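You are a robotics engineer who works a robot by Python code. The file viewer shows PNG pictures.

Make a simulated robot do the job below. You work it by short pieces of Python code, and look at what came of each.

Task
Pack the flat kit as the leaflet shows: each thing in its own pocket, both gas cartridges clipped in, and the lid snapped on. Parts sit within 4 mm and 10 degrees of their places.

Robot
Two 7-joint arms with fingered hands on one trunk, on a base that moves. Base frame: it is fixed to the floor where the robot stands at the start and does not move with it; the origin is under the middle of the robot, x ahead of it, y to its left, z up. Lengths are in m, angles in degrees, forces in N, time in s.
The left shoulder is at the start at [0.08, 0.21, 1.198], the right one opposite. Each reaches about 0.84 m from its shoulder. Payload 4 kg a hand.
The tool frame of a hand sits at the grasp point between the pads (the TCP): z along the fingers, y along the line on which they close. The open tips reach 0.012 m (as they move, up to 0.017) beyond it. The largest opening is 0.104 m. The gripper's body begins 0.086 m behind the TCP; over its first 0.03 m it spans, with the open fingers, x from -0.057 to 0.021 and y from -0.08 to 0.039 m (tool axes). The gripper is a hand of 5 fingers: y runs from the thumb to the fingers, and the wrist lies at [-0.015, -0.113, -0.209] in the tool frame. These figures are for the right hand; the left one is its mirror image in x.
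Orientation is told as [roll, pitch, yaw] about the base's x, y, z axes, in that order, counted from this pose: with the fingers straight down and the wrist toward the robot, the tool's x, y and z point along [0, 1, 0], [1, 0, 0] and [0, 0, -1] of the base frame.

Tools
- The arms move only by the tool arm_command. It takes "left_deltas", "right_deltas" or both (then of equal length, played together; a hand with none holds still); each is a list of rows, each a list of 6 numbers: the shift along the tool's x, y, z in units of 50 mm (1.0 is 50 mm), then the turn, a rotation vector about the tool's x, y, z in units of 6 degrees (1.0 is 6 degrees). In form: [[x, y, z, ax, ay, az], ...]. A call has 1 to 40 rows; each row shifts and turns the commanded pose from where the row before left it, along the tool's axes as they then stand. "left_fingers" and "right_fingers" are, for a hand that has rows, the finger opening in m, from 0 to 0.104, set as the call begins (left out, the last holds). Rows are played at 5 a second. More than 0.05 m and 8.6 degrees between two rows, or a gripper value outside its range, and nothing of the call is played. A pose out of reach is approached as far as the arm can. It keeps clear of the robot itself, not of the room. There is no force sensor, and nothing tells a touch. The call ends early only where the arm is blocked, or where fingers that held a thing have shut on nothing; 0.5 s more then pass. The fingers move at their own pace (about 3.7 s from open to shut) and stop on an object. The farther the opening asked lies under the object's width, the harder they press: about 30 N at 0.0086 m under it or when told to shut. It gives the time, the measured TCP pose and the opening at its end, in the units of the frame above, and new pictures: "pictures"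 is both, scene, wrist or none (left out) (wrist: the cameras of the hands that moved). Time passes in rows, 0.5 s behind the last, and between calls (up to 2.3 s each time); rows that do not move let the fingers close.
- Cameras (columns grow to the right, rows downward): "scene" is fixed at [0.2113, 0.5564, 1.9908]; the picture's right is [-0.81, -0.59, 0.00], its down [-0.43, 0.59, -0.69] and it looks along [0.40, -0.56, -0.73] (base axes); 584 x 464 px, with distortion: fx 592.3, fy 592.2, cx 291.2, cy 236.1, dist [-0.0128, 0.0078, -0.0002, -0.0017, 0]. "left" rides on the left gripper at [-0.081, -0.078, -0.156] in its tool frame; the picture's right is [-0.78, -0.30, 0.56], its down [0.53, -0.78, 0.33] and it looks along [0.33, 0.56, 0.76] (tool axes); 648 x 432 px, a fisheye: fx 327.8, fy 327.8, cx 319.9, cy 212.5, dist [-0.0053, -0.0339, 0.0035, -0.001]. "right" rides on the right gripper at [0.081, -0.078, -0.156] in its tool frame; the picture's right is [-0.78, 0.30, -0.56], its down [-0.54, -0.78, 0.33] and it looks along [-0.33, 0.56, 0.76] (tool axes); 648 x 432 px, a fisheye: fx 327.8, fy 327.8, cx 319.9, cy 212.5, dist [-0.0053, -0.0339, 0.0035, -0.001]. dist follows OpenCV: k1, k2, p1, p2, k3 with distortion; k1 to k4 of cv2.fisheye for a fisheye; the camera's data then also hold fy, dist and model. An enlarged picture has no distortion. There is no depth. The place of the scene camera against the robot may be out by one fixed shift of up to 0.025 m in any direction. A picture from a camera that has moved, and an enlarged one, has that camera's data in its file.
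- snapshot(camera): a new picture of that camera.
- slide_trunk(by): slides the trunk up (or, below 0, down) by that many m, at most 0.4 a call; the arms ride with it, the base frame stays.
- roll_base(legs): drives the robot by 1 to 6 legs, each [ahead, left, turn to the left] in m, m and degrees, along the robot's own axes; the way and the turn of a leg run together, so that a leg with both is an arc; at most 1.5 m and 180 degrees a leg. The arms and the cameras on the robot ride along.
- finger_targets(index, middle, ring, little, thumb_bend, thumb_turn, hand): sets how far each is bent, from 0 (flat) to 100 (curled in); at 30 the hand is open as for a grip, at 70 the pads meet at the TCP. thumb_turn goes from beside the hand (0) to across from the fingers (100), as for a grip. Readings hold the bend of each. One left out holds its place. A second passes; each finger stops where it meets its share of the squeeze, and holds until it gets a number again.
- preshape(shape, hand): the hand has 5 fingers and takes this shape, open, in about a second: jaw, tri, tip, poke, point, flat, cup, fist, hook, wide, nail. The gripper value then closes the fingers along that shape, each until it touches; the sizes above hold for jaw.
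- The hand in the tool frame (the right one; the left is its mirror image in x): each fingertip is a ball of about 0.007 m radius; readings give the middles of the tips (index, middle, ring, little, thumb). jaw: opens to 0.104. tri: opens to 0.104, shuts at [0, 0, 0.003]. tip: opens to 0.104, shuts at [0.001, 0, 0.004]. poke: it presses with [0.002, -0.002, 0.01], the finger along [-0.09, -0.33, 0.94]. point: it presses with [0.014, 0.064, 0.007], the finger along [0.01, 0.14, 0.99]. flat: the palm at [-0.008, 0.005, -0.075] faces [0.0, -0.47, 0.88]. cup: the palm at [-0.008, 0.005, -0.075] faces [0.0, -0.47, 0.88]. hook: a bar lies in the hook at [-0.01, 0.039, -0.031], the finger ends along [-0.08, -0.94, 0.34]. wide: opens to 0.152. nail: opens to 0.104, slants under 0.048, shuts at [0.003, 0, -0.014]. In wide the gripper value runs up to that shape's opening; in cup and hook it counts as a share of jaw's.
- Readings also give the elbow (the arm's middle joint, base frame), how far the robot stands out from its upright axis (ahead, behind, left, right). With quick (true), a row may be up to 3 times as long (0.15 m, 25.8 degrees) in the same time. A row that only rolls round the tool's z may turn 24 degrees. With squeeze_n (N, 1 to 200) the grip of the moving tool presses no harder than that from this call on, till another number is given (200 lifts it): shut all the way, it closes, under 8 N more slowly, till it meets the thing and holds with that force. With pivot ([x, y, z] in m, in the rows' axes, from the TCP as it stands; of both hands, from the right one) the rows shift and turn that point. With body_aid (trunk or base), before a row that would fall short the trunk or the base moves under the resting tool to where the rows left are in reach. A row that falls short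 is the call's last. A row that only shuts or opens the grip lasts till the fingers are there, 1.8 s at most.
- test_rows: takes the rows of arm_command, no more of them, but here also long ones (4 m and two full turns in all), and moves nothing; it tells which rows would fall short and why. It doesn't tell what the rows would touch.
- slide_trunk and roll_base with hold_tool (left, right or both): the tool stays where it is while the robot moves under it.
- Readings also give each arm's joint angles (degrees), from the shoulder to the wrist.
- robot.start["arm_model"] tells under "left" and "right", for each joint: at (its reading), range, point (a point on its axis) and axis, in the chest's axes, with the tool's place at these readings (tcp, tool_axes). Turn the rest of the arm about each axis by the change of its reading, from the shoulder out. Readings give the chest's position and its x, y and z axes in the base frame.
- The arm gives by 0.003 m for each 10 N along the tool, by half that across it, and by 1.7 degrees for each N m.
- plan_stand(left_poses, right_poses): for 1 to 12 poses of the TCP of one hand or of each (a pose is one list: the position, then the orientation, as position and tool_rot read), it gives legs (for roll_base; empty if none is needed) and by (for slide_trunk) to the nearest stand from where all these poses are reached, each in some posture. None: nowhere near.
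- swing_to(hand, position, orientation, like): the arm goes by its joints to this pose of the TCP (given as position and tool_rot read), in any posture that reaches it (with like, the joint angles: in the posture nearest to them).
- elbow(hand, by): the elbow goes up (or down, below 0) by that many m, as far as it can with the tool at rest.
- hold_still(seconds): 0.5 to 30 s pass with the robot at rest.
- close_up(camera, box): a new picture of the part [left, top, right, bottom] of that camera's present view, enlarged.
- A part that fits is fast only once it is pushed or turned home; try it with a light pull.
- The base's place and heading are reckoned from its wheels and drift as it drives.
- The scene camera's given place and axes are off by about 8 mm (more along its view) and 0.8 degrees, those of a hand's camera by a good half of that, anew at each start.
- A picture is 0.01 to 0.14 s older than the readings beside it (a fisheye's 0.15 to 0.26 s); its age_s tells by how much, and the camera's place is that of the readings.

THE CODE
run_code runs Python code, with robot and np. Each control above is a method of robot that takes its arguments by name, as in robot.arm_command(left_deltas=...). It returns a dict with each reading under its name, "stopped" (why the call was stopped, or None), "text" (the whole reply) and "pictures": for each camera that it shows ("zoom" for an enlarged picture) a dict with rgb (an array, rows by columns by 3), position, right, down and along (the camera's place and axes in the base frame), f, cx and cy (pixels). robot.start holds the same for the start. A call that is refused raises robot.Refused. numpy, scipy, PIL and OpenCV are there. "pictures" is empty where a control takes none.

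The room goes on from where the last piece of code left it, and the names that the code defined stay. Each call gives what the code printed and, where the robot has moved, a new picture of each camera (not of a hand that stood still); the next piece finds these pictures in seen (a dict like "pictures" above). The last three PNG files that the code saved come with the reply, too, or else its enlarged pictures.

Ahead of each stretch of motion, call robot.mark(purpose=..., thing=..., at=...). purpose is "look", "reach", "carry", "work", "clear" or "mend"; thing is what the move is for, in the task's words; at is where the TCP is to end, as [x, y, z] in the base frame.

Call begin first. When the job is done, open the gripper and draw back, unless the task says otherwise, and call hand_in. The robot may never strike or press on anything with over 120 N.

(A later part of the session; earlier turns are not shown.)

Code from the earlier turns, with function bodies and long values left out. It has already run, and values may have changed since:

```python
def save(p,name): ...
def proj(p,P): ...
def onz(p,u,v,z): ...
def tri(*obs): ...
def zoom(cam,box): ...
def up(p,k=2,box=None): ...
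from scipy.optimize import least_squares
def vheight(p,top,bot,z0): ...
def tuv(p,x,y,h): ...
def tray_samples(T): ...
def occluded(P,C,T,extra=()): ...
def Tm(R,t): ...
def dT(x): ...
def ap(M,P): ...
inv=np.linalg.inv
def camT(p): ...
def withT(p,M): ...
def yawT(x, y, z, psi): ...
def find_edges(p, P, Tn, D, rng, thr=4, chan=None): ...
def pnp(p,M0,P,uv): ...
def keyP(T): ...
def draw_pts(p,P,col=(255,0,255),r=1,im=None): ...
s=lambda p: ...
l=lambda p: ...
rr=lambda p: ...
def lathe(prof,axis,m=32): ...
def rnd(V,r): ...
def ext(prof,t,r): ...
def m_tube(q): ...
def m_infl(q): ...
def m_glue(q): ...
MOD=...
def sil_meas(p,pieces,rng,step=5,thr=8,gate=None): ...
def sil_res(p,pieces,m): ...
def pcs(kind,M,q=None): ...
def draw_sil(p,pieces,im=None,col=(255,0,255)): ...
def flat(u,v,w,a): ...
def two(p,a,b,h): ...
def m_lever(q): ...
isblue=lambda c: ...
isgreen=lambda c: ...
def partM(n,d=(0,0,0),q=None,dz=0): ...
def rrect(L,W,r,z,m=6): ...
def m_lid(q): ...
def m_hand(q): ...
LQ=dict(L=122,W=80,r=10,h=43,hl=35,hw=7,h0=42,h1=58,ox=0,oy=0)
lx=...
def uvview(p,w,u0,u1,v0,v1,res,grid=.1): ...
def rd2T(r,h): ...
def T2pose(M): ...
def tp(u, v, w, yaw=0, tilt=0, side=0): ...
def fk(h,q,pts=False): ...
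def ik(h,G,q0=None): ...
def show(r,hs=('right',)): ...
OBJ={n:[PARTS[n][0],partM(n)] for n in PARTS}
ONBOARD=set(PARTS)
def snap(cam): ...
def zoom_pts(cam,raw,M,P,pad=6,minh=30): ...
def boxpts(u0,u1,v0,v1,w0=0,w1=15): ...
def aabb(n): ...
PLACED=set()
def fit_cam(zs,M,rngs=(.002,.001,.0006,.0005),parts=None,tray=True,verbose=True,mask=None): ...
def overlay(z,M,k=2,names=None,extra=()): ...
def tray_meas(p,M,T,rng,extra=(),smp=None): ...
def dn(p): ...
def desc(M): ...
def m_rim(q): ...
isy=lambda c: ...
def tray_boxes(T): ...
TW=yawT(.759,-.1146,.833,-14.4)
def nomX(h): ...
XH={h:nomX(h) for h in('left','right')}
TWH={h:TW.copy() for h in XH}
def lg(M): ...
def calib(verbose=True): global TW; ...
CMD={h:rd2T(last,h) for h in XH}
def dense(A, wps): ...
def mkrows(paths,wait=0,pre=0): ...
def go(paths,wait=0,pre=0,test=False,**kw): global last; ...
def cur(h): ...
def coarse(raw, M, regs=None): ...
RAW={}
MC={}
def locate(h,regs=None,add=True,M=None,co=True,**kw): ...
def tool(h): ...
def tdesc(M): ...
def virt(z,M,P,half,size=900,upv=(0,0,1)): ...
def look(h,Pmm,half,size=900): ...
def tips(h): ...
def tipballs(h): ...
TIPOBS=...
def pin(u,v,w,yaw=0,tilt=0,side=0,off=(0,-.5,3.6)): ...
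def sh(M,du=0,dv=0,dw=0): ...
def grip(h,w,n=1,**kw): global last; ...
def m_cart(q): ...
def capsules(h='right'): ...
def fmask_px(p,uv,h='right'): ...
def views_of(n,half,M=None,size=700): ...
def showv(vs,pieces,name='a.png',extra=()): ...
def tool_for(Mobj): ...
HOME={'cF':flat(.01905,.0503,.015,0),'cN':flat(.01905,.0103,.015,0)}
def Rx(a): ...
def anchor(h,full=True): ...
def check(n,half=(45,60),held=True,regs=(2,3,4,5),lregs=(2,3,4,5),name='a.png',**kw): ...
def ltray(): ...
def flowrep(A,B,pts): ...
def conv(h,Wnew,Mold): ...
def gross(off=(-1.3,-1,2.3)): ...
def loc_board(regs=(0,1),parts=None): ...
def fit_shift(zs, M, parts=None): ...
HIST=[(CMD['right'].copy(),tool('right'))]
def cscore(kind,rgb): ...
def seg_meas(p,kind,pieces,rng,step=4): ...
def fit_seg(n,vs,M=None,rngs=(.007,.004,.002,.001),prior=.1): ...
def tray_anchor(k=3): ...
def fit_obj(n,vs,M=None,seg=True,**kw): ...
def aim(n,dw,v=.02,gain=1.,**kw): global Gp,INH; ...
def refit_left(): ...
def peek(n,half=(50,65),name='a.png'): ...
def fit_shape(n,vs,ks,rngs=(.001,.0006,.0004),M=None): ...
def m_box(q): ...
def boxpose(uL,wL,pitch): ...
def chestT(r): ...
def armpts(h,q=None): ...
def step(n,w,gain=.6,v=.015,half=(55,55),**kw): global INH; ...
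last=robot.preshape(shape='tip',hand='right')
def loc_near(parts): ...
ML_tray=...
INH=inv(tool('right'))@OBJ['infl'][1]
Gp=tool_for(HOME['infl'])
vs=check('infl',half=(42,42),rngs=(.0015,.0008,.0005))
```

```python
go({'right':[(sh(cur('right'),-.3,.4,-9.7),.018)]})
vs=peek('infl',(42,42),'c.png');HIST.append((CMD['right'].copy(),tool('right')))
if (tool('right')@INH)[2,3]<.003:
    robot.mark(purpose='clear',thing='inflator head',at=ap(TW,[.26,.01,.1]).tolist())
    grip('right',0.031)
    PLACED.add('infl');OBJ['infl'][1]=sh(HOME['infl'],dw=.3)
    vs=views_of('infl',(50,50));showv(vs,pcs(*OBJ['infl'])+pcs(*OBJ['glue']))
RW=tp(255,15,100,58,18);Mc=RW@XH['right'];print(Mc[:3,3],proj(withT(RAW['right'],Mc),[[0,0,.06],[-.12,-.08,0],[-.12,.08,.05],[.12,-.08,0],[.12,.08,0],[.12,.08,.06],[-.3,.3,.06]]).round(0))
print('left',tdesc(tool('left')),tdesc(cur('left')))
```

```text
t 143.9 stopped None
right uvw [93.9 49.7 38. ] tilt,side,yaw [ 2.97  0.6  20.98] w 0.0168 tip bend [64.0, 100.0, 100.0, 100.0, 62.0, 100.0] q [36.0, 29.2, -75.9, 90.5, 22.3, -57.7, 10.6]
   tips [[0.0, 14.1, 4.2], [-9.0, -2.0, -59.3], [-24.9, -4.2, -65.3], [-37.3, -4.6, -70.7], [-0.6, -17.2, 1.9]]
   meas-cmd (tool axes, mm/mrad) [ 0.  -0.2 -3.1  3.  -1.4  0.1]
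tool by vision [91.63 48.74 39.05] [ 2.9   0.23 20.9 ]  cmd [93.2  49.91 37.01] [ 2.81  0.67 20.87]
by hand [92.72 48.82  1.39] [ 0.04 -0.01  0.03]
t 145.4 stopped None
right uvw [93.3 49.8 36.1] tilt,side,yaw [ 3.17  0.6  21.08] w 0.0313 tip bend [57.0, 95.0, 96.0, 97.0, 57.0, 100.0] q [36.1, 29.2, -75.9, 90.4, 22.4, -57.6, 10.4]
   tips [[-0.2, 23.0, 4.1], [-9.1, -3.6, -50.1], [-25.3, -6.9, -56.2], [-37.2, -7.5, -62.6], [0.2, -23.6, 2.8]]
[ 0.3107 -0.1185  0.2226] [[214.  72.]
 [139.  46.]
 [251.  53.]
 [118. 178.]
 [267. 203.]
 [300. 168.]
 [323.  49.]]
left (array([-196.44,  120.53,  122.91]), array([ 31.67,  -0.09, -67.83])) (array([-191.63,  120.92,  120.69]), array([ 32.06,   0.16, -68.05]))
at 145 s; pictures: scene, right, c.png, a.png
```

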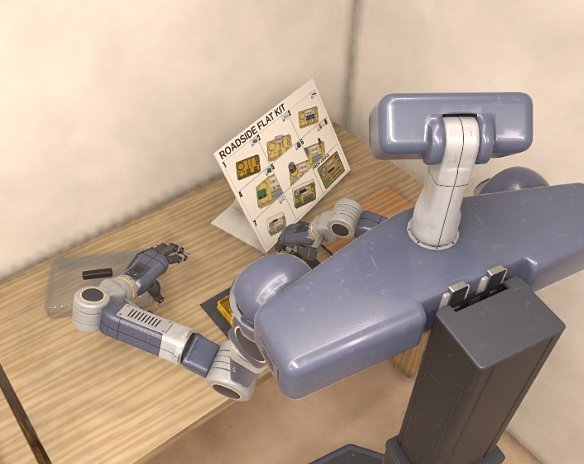

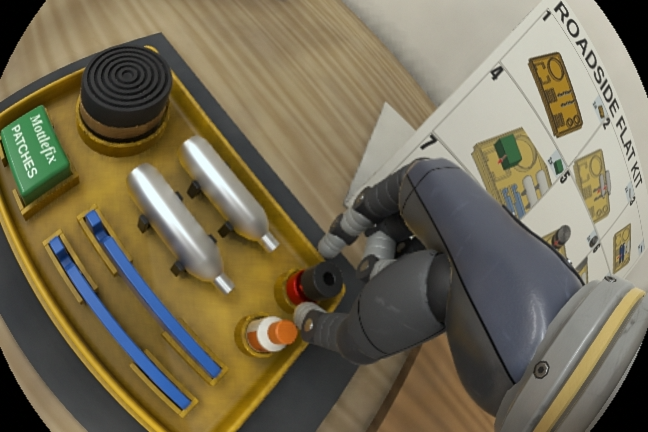

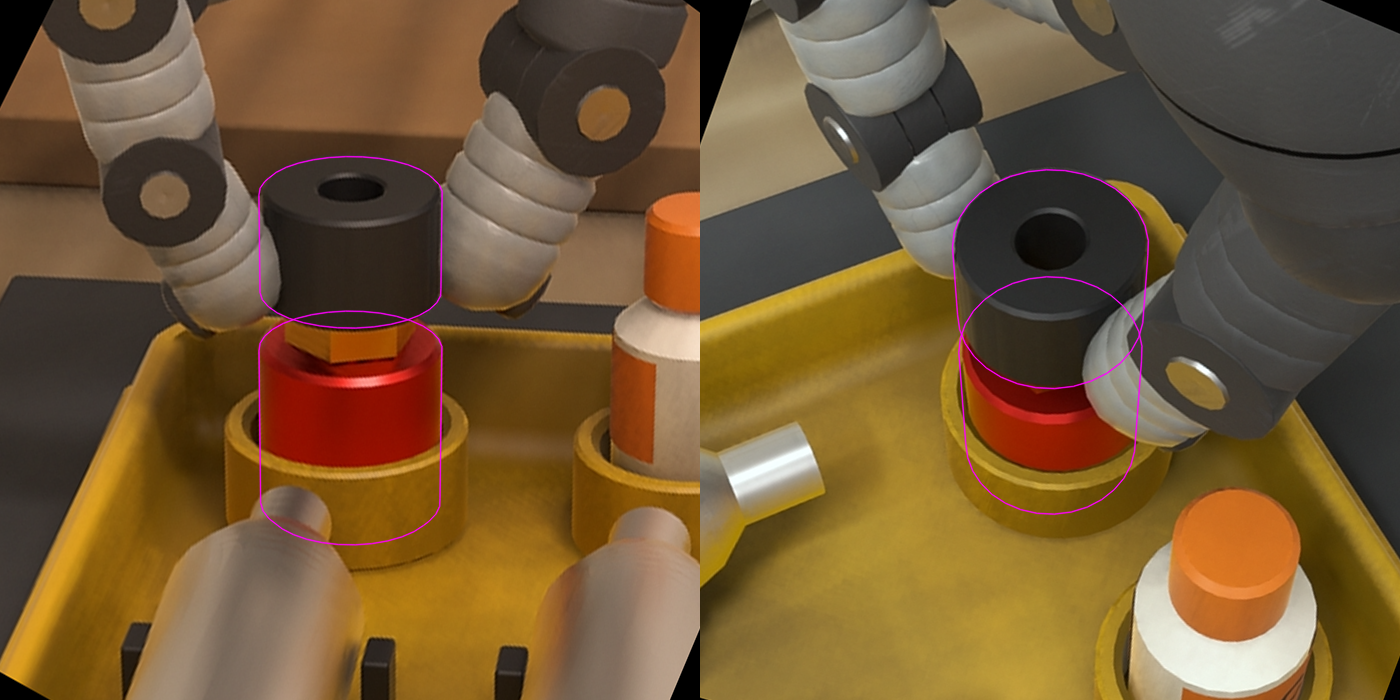

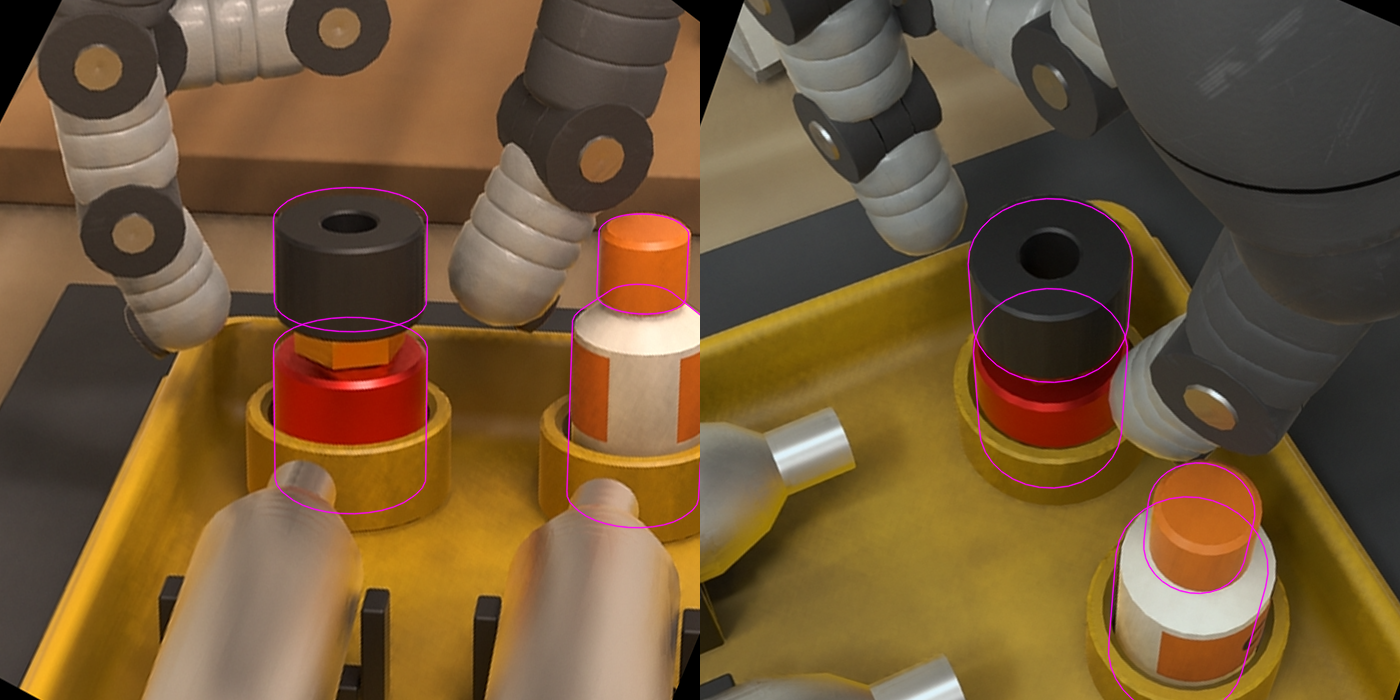

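```python
OBJ_LID=sh(flat(*lx),-1.2,-.5)
TWH['left']=TWH['left']@Tm(np.eye(3),[.0035,0,-.002])
GL=tp(-308.7,304.1,49.5,-28.6,2)
c0=cur('right')
P={'right':[(sh(c0,dw=55),.06,(.02,.04)),(RW,.18)],'left':[(sh(GL,dw=60),.18,(.05,.02)),(sh(GL,dw=26),.07)]}
rows,_=mkrows(P);t=robot.test_rows(**rows)['text'];print(t)
if t.startswith('every row'):
    robot.mark(purpose='reach',thing='lid',at=ap(TW,GL[:3,3]).tolist())
    last=robot.preshape(shape='tri',hand='left')
    go(P,left_fingers=0.032,wait=2);print(armpts('left')[[3,5]],armpts('right')[[3,5]])
    locate('right',(2,3,4,5),add=False,M=cur('right')@XH['right'],parts=[])
    save(overlay(zoom_pts('right',RAW['right'],MC['right'],boxpts(-125,125,-80,80,0,45)),MC['right'],2),'a.png')
```

```text
every row is in reach
left fingertips at the last pose, as now bent (base frame): [[1.169, 0.066, 0.9], [1.181, 0.078, 0.899], [1.193, 0.09, 0.903], [1.201, 0.103, 0.922], [1.087, 0.15, 0.897]]
right fingertips at the last pose, as now bent (base frame): [[0.728, -0.347, 0.93], [0.703, -0.383, 0.972], [0.711, -0.398, 0.977], [0.717, -0.408, 0.982], [0.695, -0.378, 0.916]]
t 149.5 stopped None
right uvw [254.4  14.7  98.8] tilt,side,yaw [18.38  0.1  58.14] w 0.0313 tip bend [57.0, 93.0, 95.0, 96.0, 57.0, 100.0] q [63.9, 42.5, -71.2, 79.2, 91.4, -72.4, -71.5]
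   tips [[-0.2, 23.0, 4.1], [-8.4, -4.1, -47.0], [-25.3, -6.9, -56.2], [-37.2, -7.5, -62.6], [0.2, -23.6, 2.8]]
left uvw [-306.6  303.4   74.7] tilt,side,yaw [  2.18  -0.13 -28.66] w 0.032 tri bend [57.0, 58.0, 95.0, 96.0, 58.0, 100.0] q [24.8, 55.2, 14.0, 34.9, 20.5, -65.3, -56.9]
   tips [[-8.9, 23.0, 4.4], [8.8, 22.8, 4.0], [24.6, -7.8, -54.4], [36.3, -8.8, -62.9], [0.2, -23.4, 3.4]]
   meas-cmd (tool axes, mm/mrad) [ 1.   1.4 -1.1 -1.8  5.1  1.4]
   meas-cmd (tool axes, mm/mrad) [-0.1 -0.6 -2.  -4.  -1.1  2.9]
[[-270.1262  -75.8486  261.2139]
 [-380.6619  203.2918  277.5494]] [[ 385.155  -362.839   223.6349]
 [ 408.5263  -65.5567  262.3079]]
cam fit n 273 tray 273 med 0.39 pos [ 312.5242 -123.8689  235.6261] sd [0.32 0.23 0.34 0.73 0.83 0.68]
tool by vision [260.14  11.03 113.11] [17.2  -1.13 57.76]  cmd [255.  15. 100.] [18.  0. 58.]
at 150 s; pictures: scene, right, left, a.png
```

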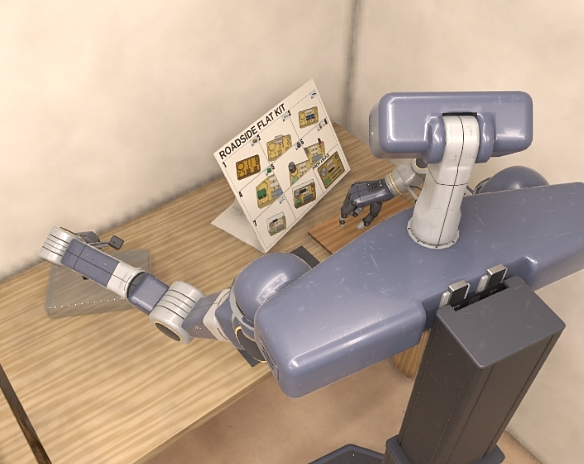

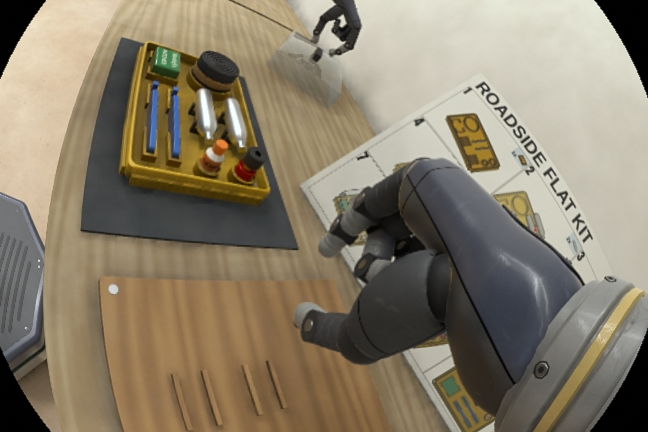

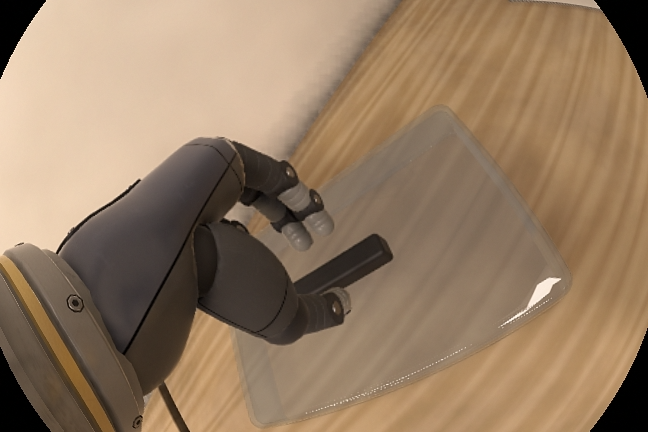

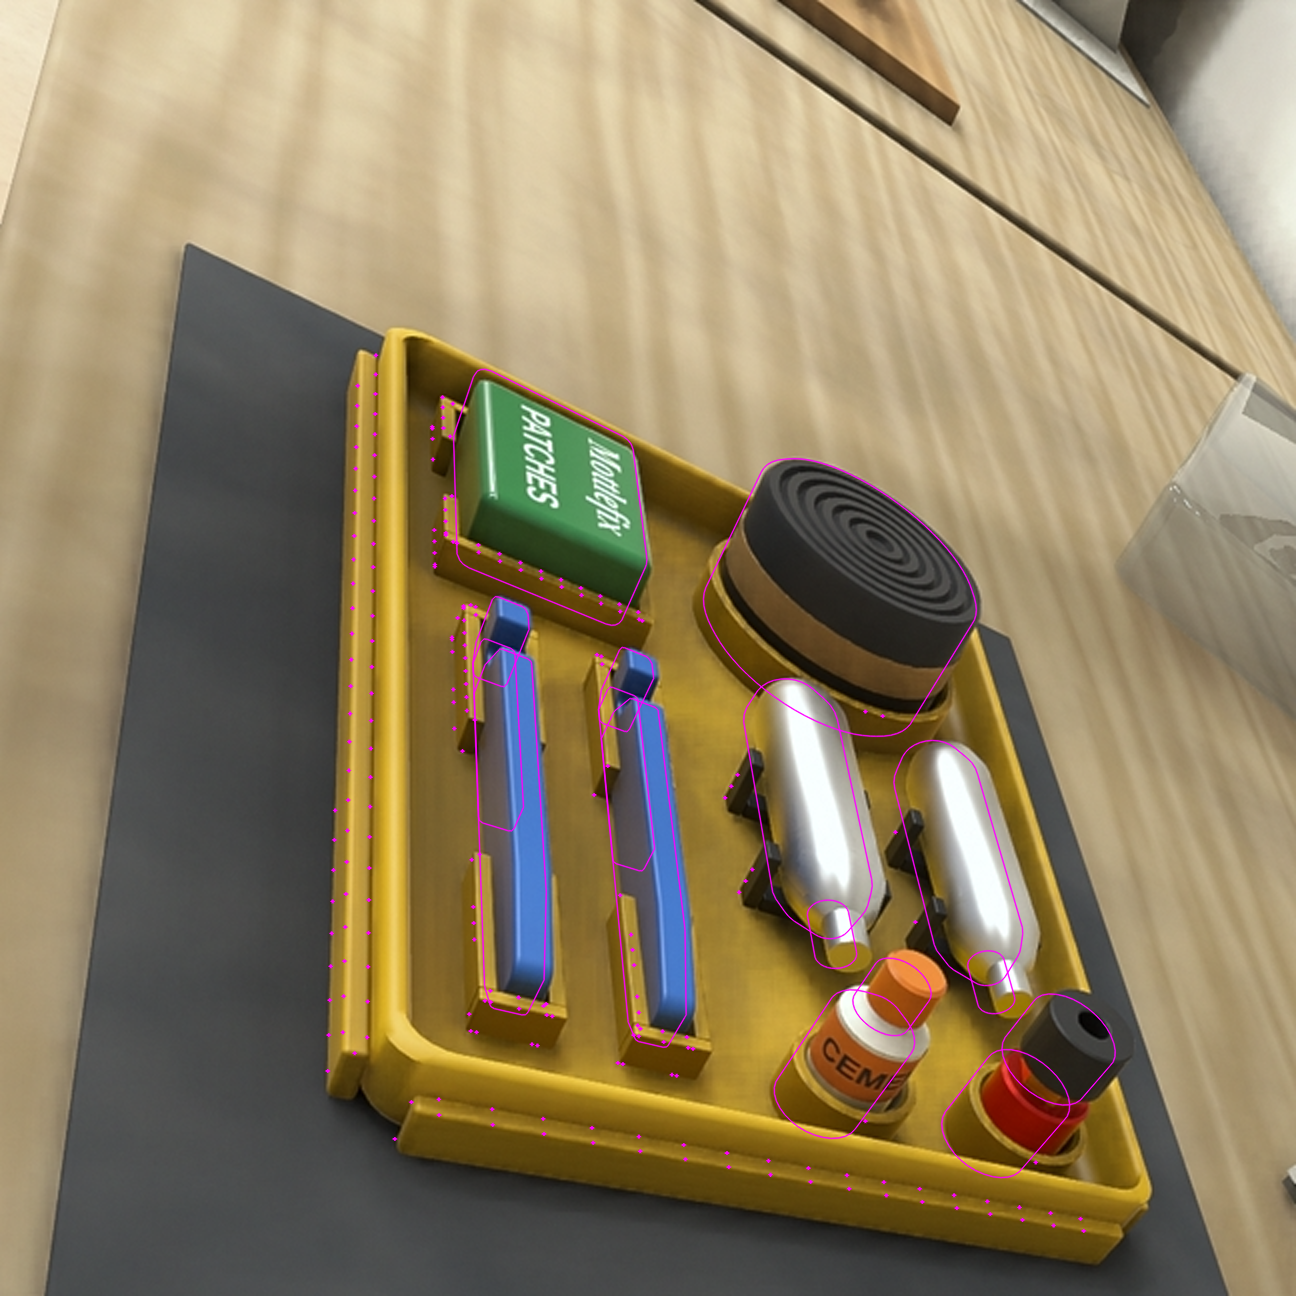

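```python
z=up(zoom_pts('right',RAW['right'],MC['right'],boxpts(-125,125,-80,80,0,45)))
Pm=np.array([[111.7,-79.9,-3],[-111.7,-79.9,7.9],[121.9,-69.9,-3],[121.9,69.9,-3],[121.9,69.9,7.9],[-73.7,29.3,40.3],[93,49,42],[93.6,-59.8,9],[93.6,-19.7,9]])/1000
M,e=pnp(z,cur('right')@XH['right'],Pm,np.array([(329,1092),(360,350),(401,1153),(1102,1263),(1123,1232),(877,542),(1093,1023),(481,998),(712,1047)],float));print(e)
locate('right',(2,3,4,5),add=False,M=M,co=False,parts=[])
save(overlay(zoom_pts('right',RAW['right'],MC['right'],boxpts(-125,125,-80,80,0,45)),MC['right'],2),'a.png')
RAW['left']=snap('left');MC['left']=cur('left')@XH['left']
v1=look('right',[-308,304,65],60,700);v2=look('left',[-308,304,60],60,700)
showv([v1,v2],pcs('handle',OBJ_LID),'b.png',extra=tipballs('left'))
```

```text
1.9166111960309045
cam fit n 470 tray 470 med 0.35 pos [ 310.2052 -120.0082  222.6924] sd [0.2  0.13 0.16 0.46 0.59 0.34]
tool by vision [254.37  13.86 100.57] [18.17 -0.06 57.95]  cmd [255.  15. 100.] [18.  0. 58.]
at 150 s; pictures: a.png, b.png
```

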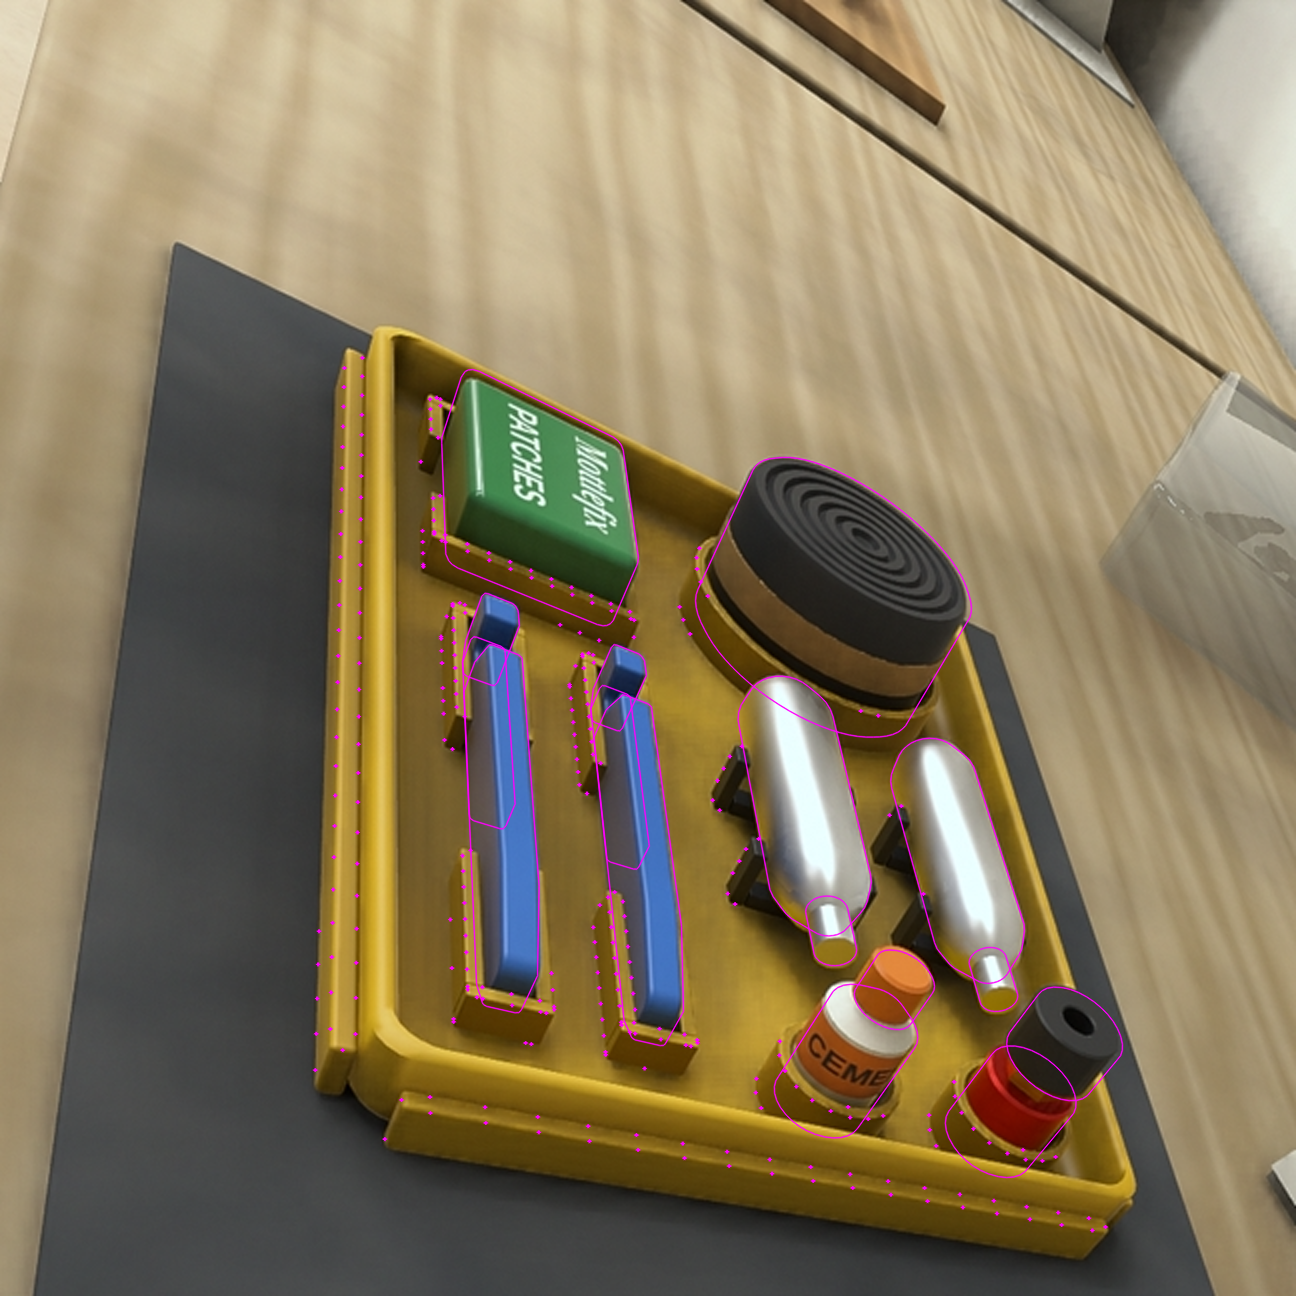

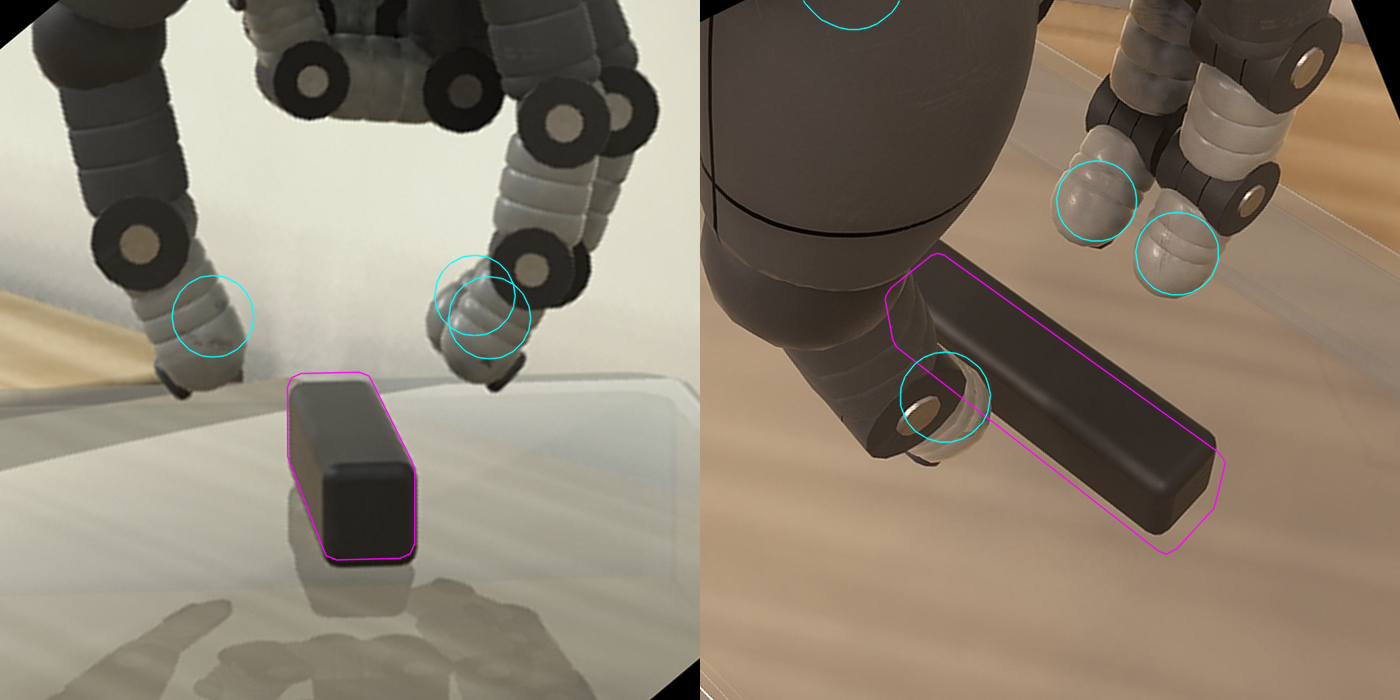

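```python
OBJ['lid']=['lid',OBJ_LID];OBJ['handle']=['handle',OBJ_LID]
MR_tray=MC['right'].copy()
zr=zoom_pts('right',RAW['right'],MC['right'],np.concatenate(pcs('handle',OBJ_LID)),14)
MRl=fit_shift([zr],MC['right'],['handle'])
zh=zoom_pts('left',RAW['left'],MC['left'],np.concatenate(pcs('handle',OBJ_LID)),20)
zd=[zoom('left',[380,90,600,310]),zoom('left',[230,250,500,432])]
M=sh(MC['left'],0,-1,-4)
for rng in(.004,.002,.001,.0006):
    MC['left']=M;ms=[]
    for z,k in((zh,'handle'),(zd[0],'lid'),(zd[1],'lid')):
        q=withT(z,M);m=sil_meas(q,pcs(k,OBJ_LID),rng,5,thr=4);j=~fmask_px(q,m[1],'left');ms.append((z,pcs(k,OBJ_LID),tuple(a[j] for a in m)))
    r=least_squares(lambda x:np.concatenate([sil_res(withT(z,M@dT(x*.001)),pc,m) for z,pc,m in ms]+[x[3:]*.7]),np.zeros(6),loss='soft_l1',f_scale=.5);M=M@dT(r.x*.001)
MC['left']=M;print(tdesc(tool('left')),tdesc(cur('left')),np.median(abs(r.fun)))
w1=withT(v1,MRl@inv(MR_tray)@camT(v1));w2=withT(v2,M@inv(cur('left')@XH['left'])@camT(v2))
Xs=[tri((w1,*a),(w2,*b)) for a,b in(((481,346),(474,257)),((467,322),(394,205)),((200,346),(245,410)))];print(Xs)
for (X,e),t in zip(Xs,([-.009,.023,.0042],[.009,.023,.0042],[0,-.024,.003])):TIPOBS.append(('left',np.array(t),ap(inv(M),X),.0007))
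keep=dict(TWH),TW.copy(),XH['right'].copy();calib();TWH.update(keep[0]);TW=keep[1];XH['right']=keep[2]
print(tdesc(tool('left')),tips('left')[[0,1,4]]*1000)
showv([w1,w2],pcs('handle',OBJ_LID),'b.png',extra=tipballs('left'))
save(np.hstack([draw_sil(withT(z,M),pcs('lid',OBJ_LID)) for z in zd]),'a.png')
```

```text
left aim [-0.  -1.3  2.5] 0.25
(array([-306.81,  301.07,   75.27]), array([  1.75,  -0.34, -29.55])) (array([-308.7,  304.1,   75.5]), array([  2. ,   0. , -28.6])) 0.42125585512548513
[(array([-0.2882,  0.3177,  0.0688]), [0.0004200919297070419, 0.0004200919297071104]), (array([-0.3038,  0.326 ,  0.0694]), [0.0003679739766262074, 0.0003679739766262074]), (array([-0.3184,  0.2802,  0.0684]), [1.7189811993544232e-05, 1.71898119936102e-05])]
TW [ 760.   -112.09  827.51] [  -0.21    0.06 -104.42] dXr [-2.5 -3.4  3.2  3.3  1.7 -4.1] dXl [ 1.1  4.9  2.4 -1.3 -4.3  5.2] sd [0.6 0.7 0.7]
(array([-307.13,  301.31,   72.82]), array([  1.78,  -0.37, -29.63])) [[-287.9378  316.9991   69.1981]
 [-303.4306  325.5657   69.4764]
 [-318.7876  281.155    68.6934]]
at 150 s; pictures: b.png, a.png
```

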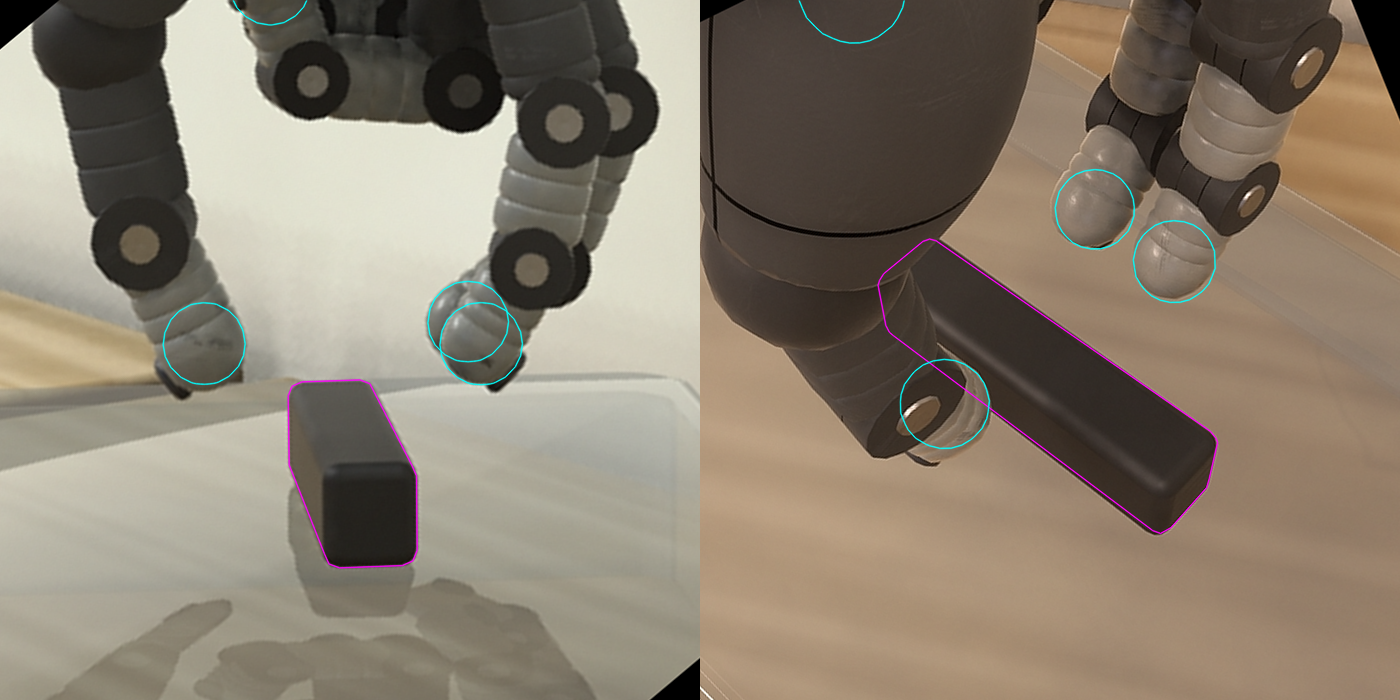

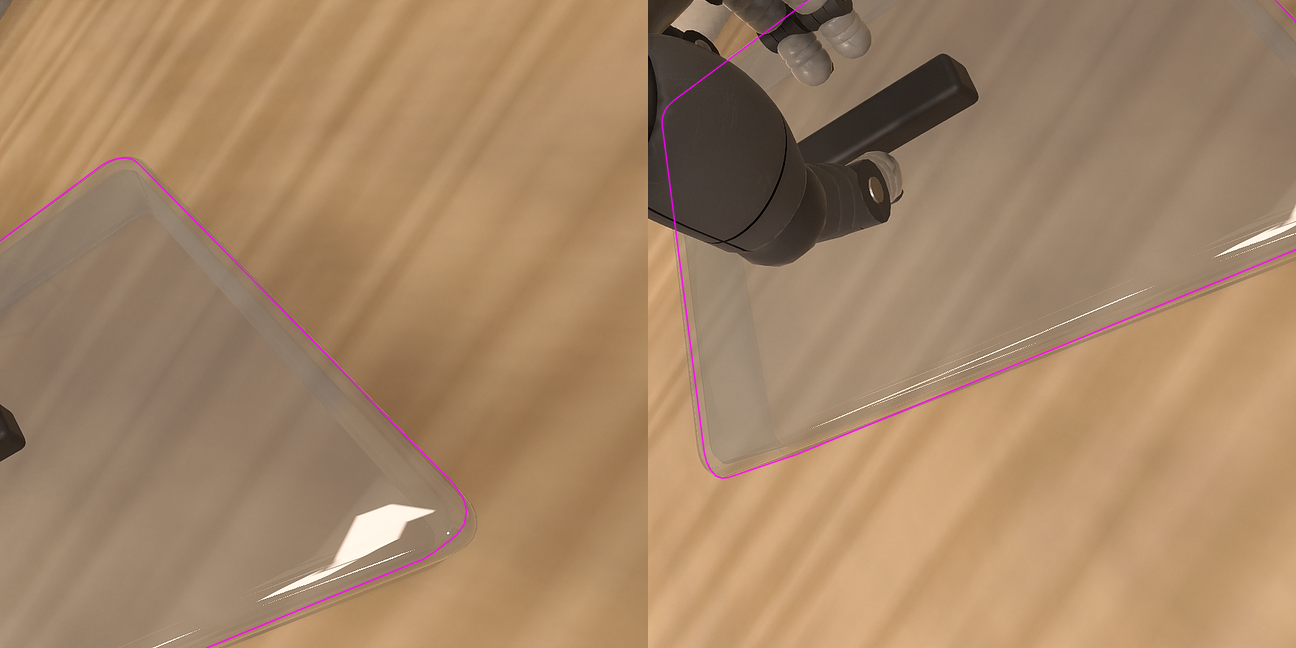

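```python
def enh(im):
    g=im.astype(float);lo,hi=np.percentile(g,[1,99.5]);return np.clip((g-lo)/(hi-lo)*255,0,255).astype(np.uint8)
MC['right']=MRl
VR=look('right',[-308,304,20],115,1200);save(draw_sil(VR,pcs('lid',OBJ_LID),enh(VR['rgb'])),'a.png')
c=ap(OBJ_LID,[.115,-.072,.025])*1000;VL1=look('left',c,28,800);c=ap(OBJ_LID,[.112,.07,.025])*1000;VL2=look('left',c,35,800)
save(np.hstack([draw_sil(v,pcs('lid',OBJ_LID),enh(v['rgb'])) for v in(VL1,VL2)]),'b.png')
```

```text
at 150 s; pictures: a.png, b.png
```

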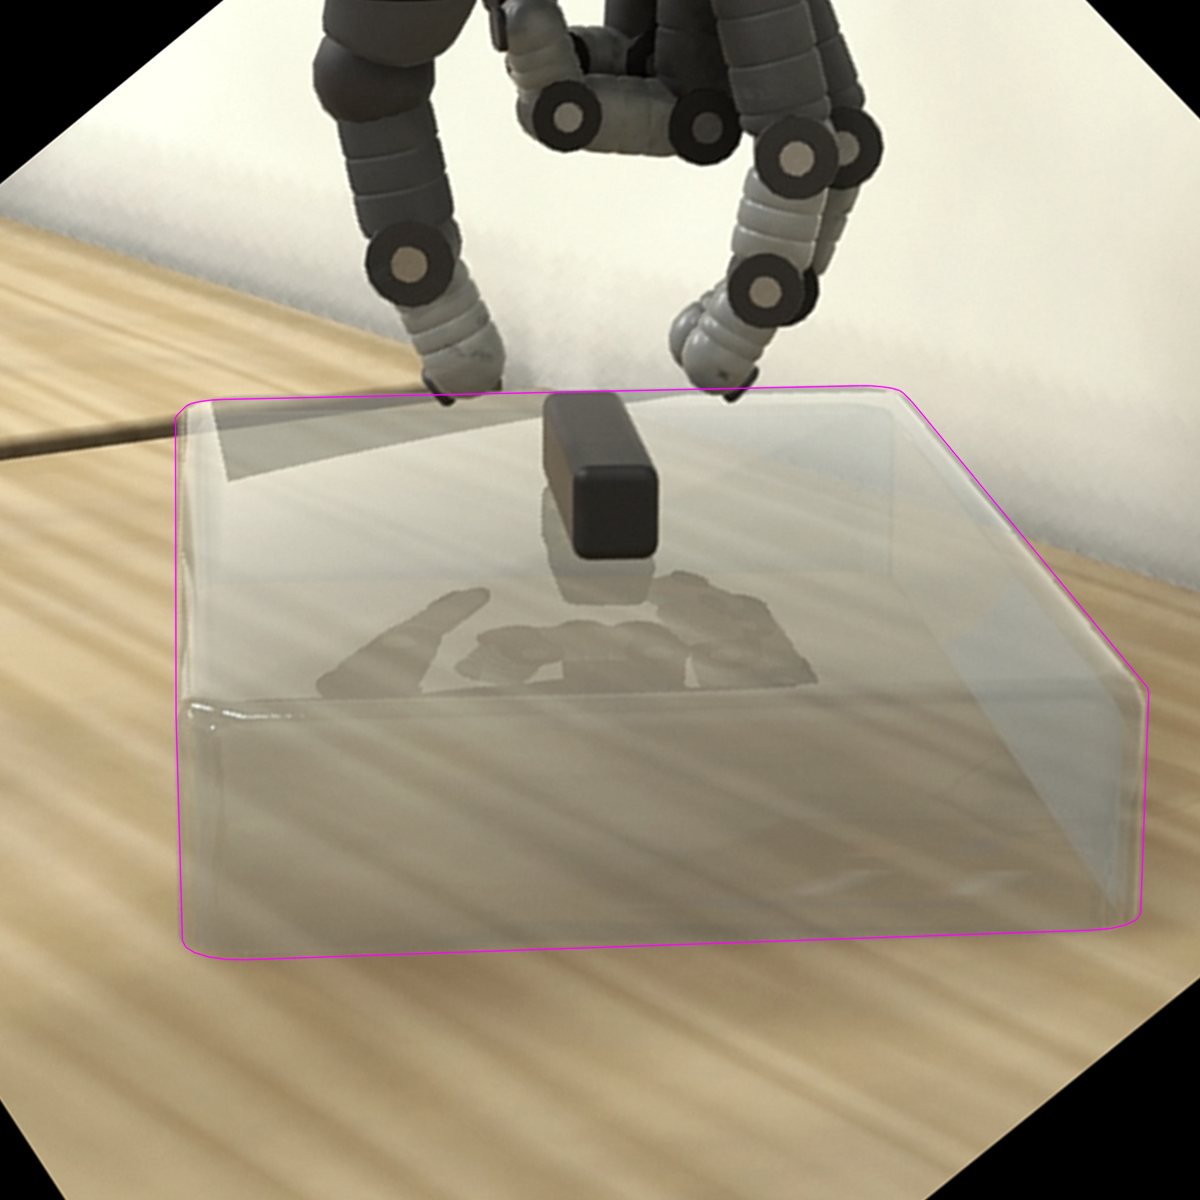

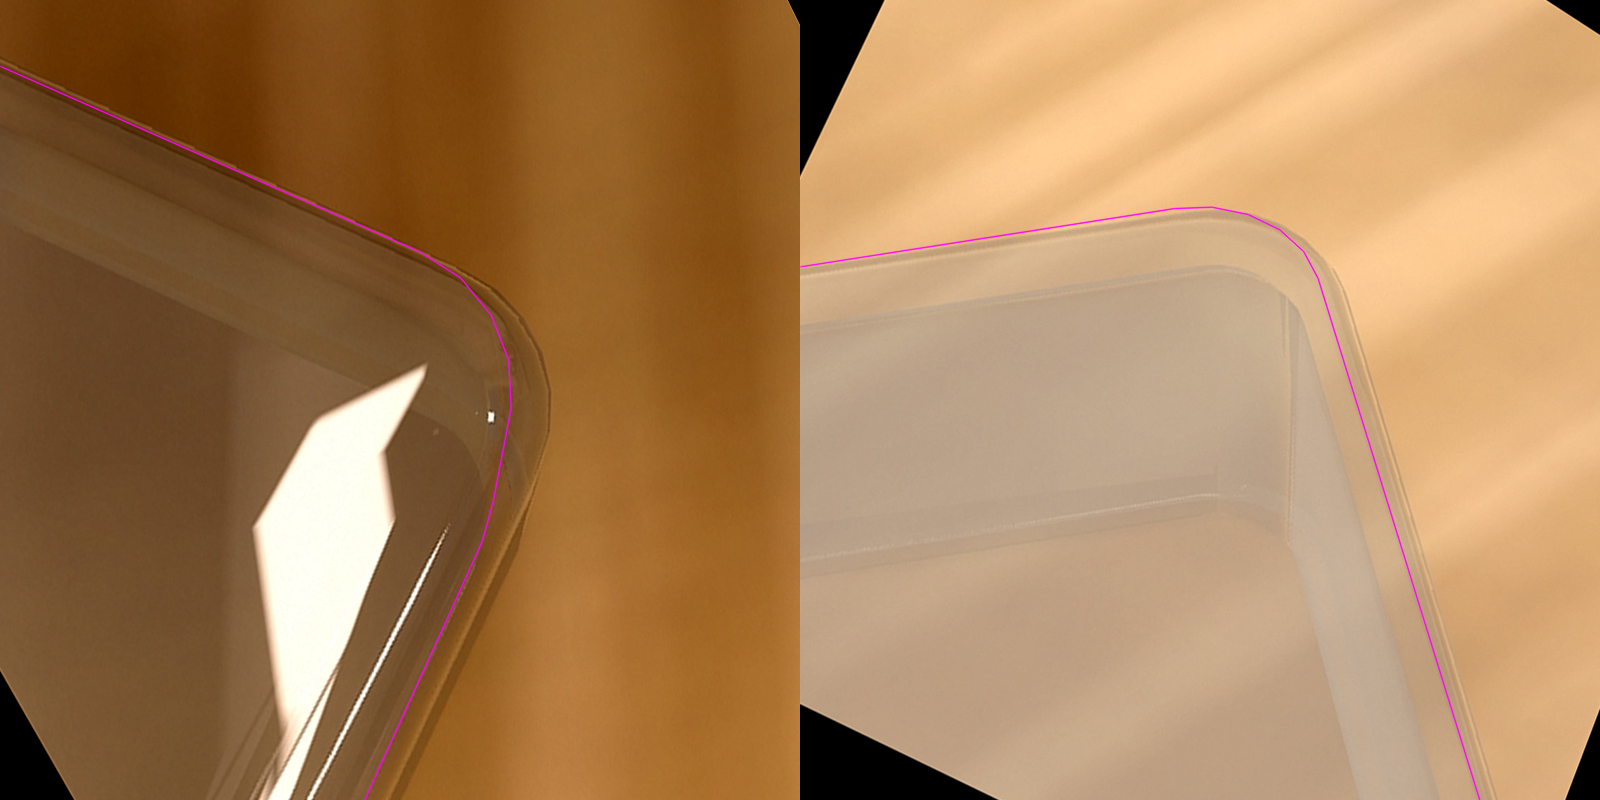

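```python
import inspect
print(desc(cur('left')))
print(last['text'][:3000] if isinstance(last,dict) else last)
```

```text
(array([-308.7,  304.1,   75.5]), array([178. ,   0. , 151.4]))
time_s: 149.5
left_position: [1.1307, 0.1089, 0.9008]
left_tool_rot: [-0.2, -2.0, -43.1]
left_width: 0.032
left_shape: tri
left_bend: [57.0, 58.0, 95.0, 96.0, 58.0, 100.0]
left_fingertips: [[-0.0089, 0.023, 0.0044], [0.0088, 0.0228, 0.004], [0.0246, -0.0078, -0.0544], [0.0363, -0.0088, -0.0629], [0.0002, -0.0234, 0.0034]]
left_joint angles: [24.8, 55.2, 14.0, 34.9, 20.5, -65.3, -56.9]
left_elbow: [0.7537, 0.1665, 1.0902]
right_position: [0.7113, -0.3624, 0.9256]
right_tool_rot: [0.3, -18.3, 43.6]
right_width: 0.0313
right_shape: tip
right_bend: [57.0, 93.0, 95.0, 96.0, 57.0, 100.0]
right_fingertips: [[-0.0002, 0.023, 0.0041], [-0.0084, -0.0041, -0.047], [-0.0253, -0.0069, -0.0562], [-0.0372, -0.0075, -0.0626], [0.0002, -0.0236, 0.0028]]
right_joint angles: [63.9, 42.5, -71.2, 79.2, 91.4, -72.4, -71.5]
right_elbow: [0.3117, -0.3953, 1.0508]
left joints allow a turn about the tool's z of: [20.0, -110.0]
right joints allow a turn about the tool's z of: [160.0, -120.0]
trunk travel left (down, up): [-0.653, 0.187]
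robot x, y, heading: [0.3517, 0.0274, -26.3]
stands out: [0.722, 0.27, 0.526, 0.462]
chest position: [0.3566, 0.0238, 1.2764]
chest axes: [[0.896, -0.4441, -0.0029], [0.4441, 0.896, -0.0001], [0.0027, -0.0012, 1.0]]
at 150 s; pictures: none, as the robot has not moved
```

```python
a=snap('left');b=snap('right');c=snap('scene')
save(np.vstack([a['rgb'],b['rgb']]),'a.png')
save(c['rgb'],'b.png')
print(desc(tool('left')),tdesc(tool('left')),tdesc(cur('left')))
print(desc(OBJ_LID),LQ)
print(MOD['lid'] if not callable(MOD['lid']) else 'callable')
```

```text
(array([-307.13,  301.31,   72.82]), array([178.22,   0.37, 150.37])) (array([-307.13,  301.31,   72.82]), array([  1.78,  -0.37, -29.63])) (array([-308.7,  304.1,   75.5]), array([  2. ,   0. , -28.6]))
(array([-308.7 ,  304.09,   -5.99]), array([  0.  ,   0.  , -28.64])) {'L': np.float64(122.16612094143431), 'W': np.float64(80.4019113478607), 'r': np.float64(10.249387263393858), 'h': np.float64(40.744686532640024), 'hl': np.float64(34.91379013639852), 'hw': np.float64(7.725444072213133), 'h0': np.float64(42.28384302062299), 'h1': np.float64(59.971883018144005), 'ox': 0, 'oy': 0}
(<function m_lid at 0x7f05f584e700>, {'L': np.float64(122.16612094143431), 'W': np.float64(80.4019113478607), 'r': np.float64(10.249387263393858), 'h': np.float64(40.744686532640024), 'hl': np.float64(34.91379013639852), 'hw': np.float64(7.725444072213133), 'h0': np.float64(42.28384302062299), 'h1': np.float64(59.971883018144005), 'ox': 0, 'oy': 0})
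at 150 s; pictures: a.png, b.png
```

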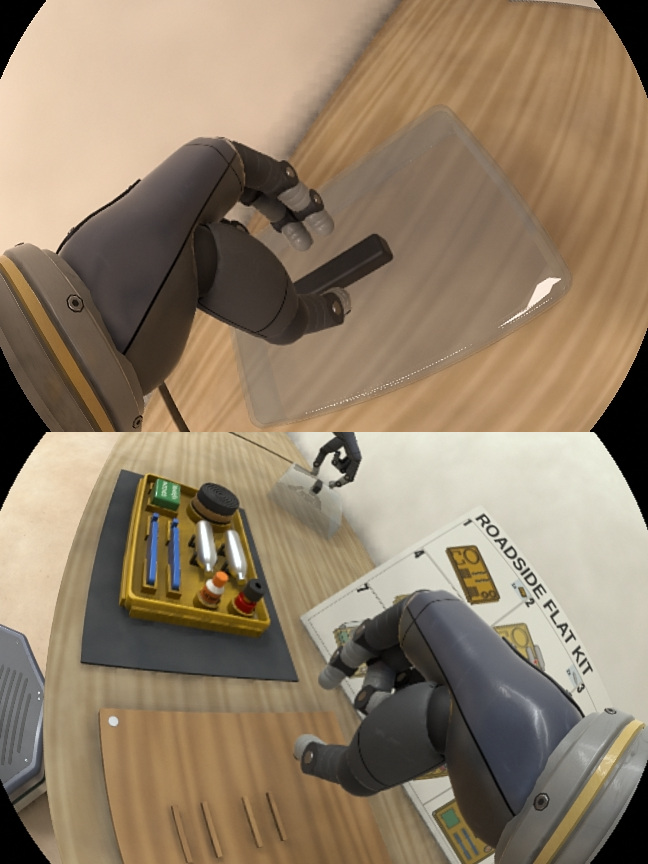

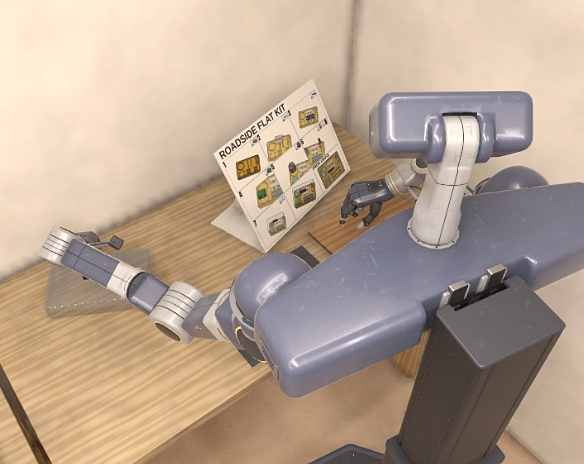

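```python
RAW['left']=a
vh=look('left',(-308.7,304.1,50),55,900)
vl=look('left',(-308.7,304.1,15),150,900)
showv([vh,vl],pcs('lid',OBJ_LID),'a.png',tipballs('left'))
print(MOD['handle'])
print((ap(inv(OBJ_LID),tips('left'))*1000).round(1))
```

```text
(<function m_hand at 0x7f05f584e7a0>, {'L': np.float64(122.16612094143431), 'W': np.float64(80.4019113478607), 'r': np.float64(10.249387263393858), 'h': np.float64(40.744686532640024), 'hl': np.float64(34.91379013639852), 'hw': np.float64(7.725444072213133), 'h0': np.float64(42.28384302062299), 'h1': np.float64(59.971883018144005), 'ox': 0, 'oy': 0})
[[ 12.   21.3  75.2]
 [ -5.7  21.4  75.5]
 [-22.4 -10.7 132.8]
 [-34.2 -11.8 141.2]
 [  2.1 -25.   74.7]]
at 150 s; pictures: a.png
```

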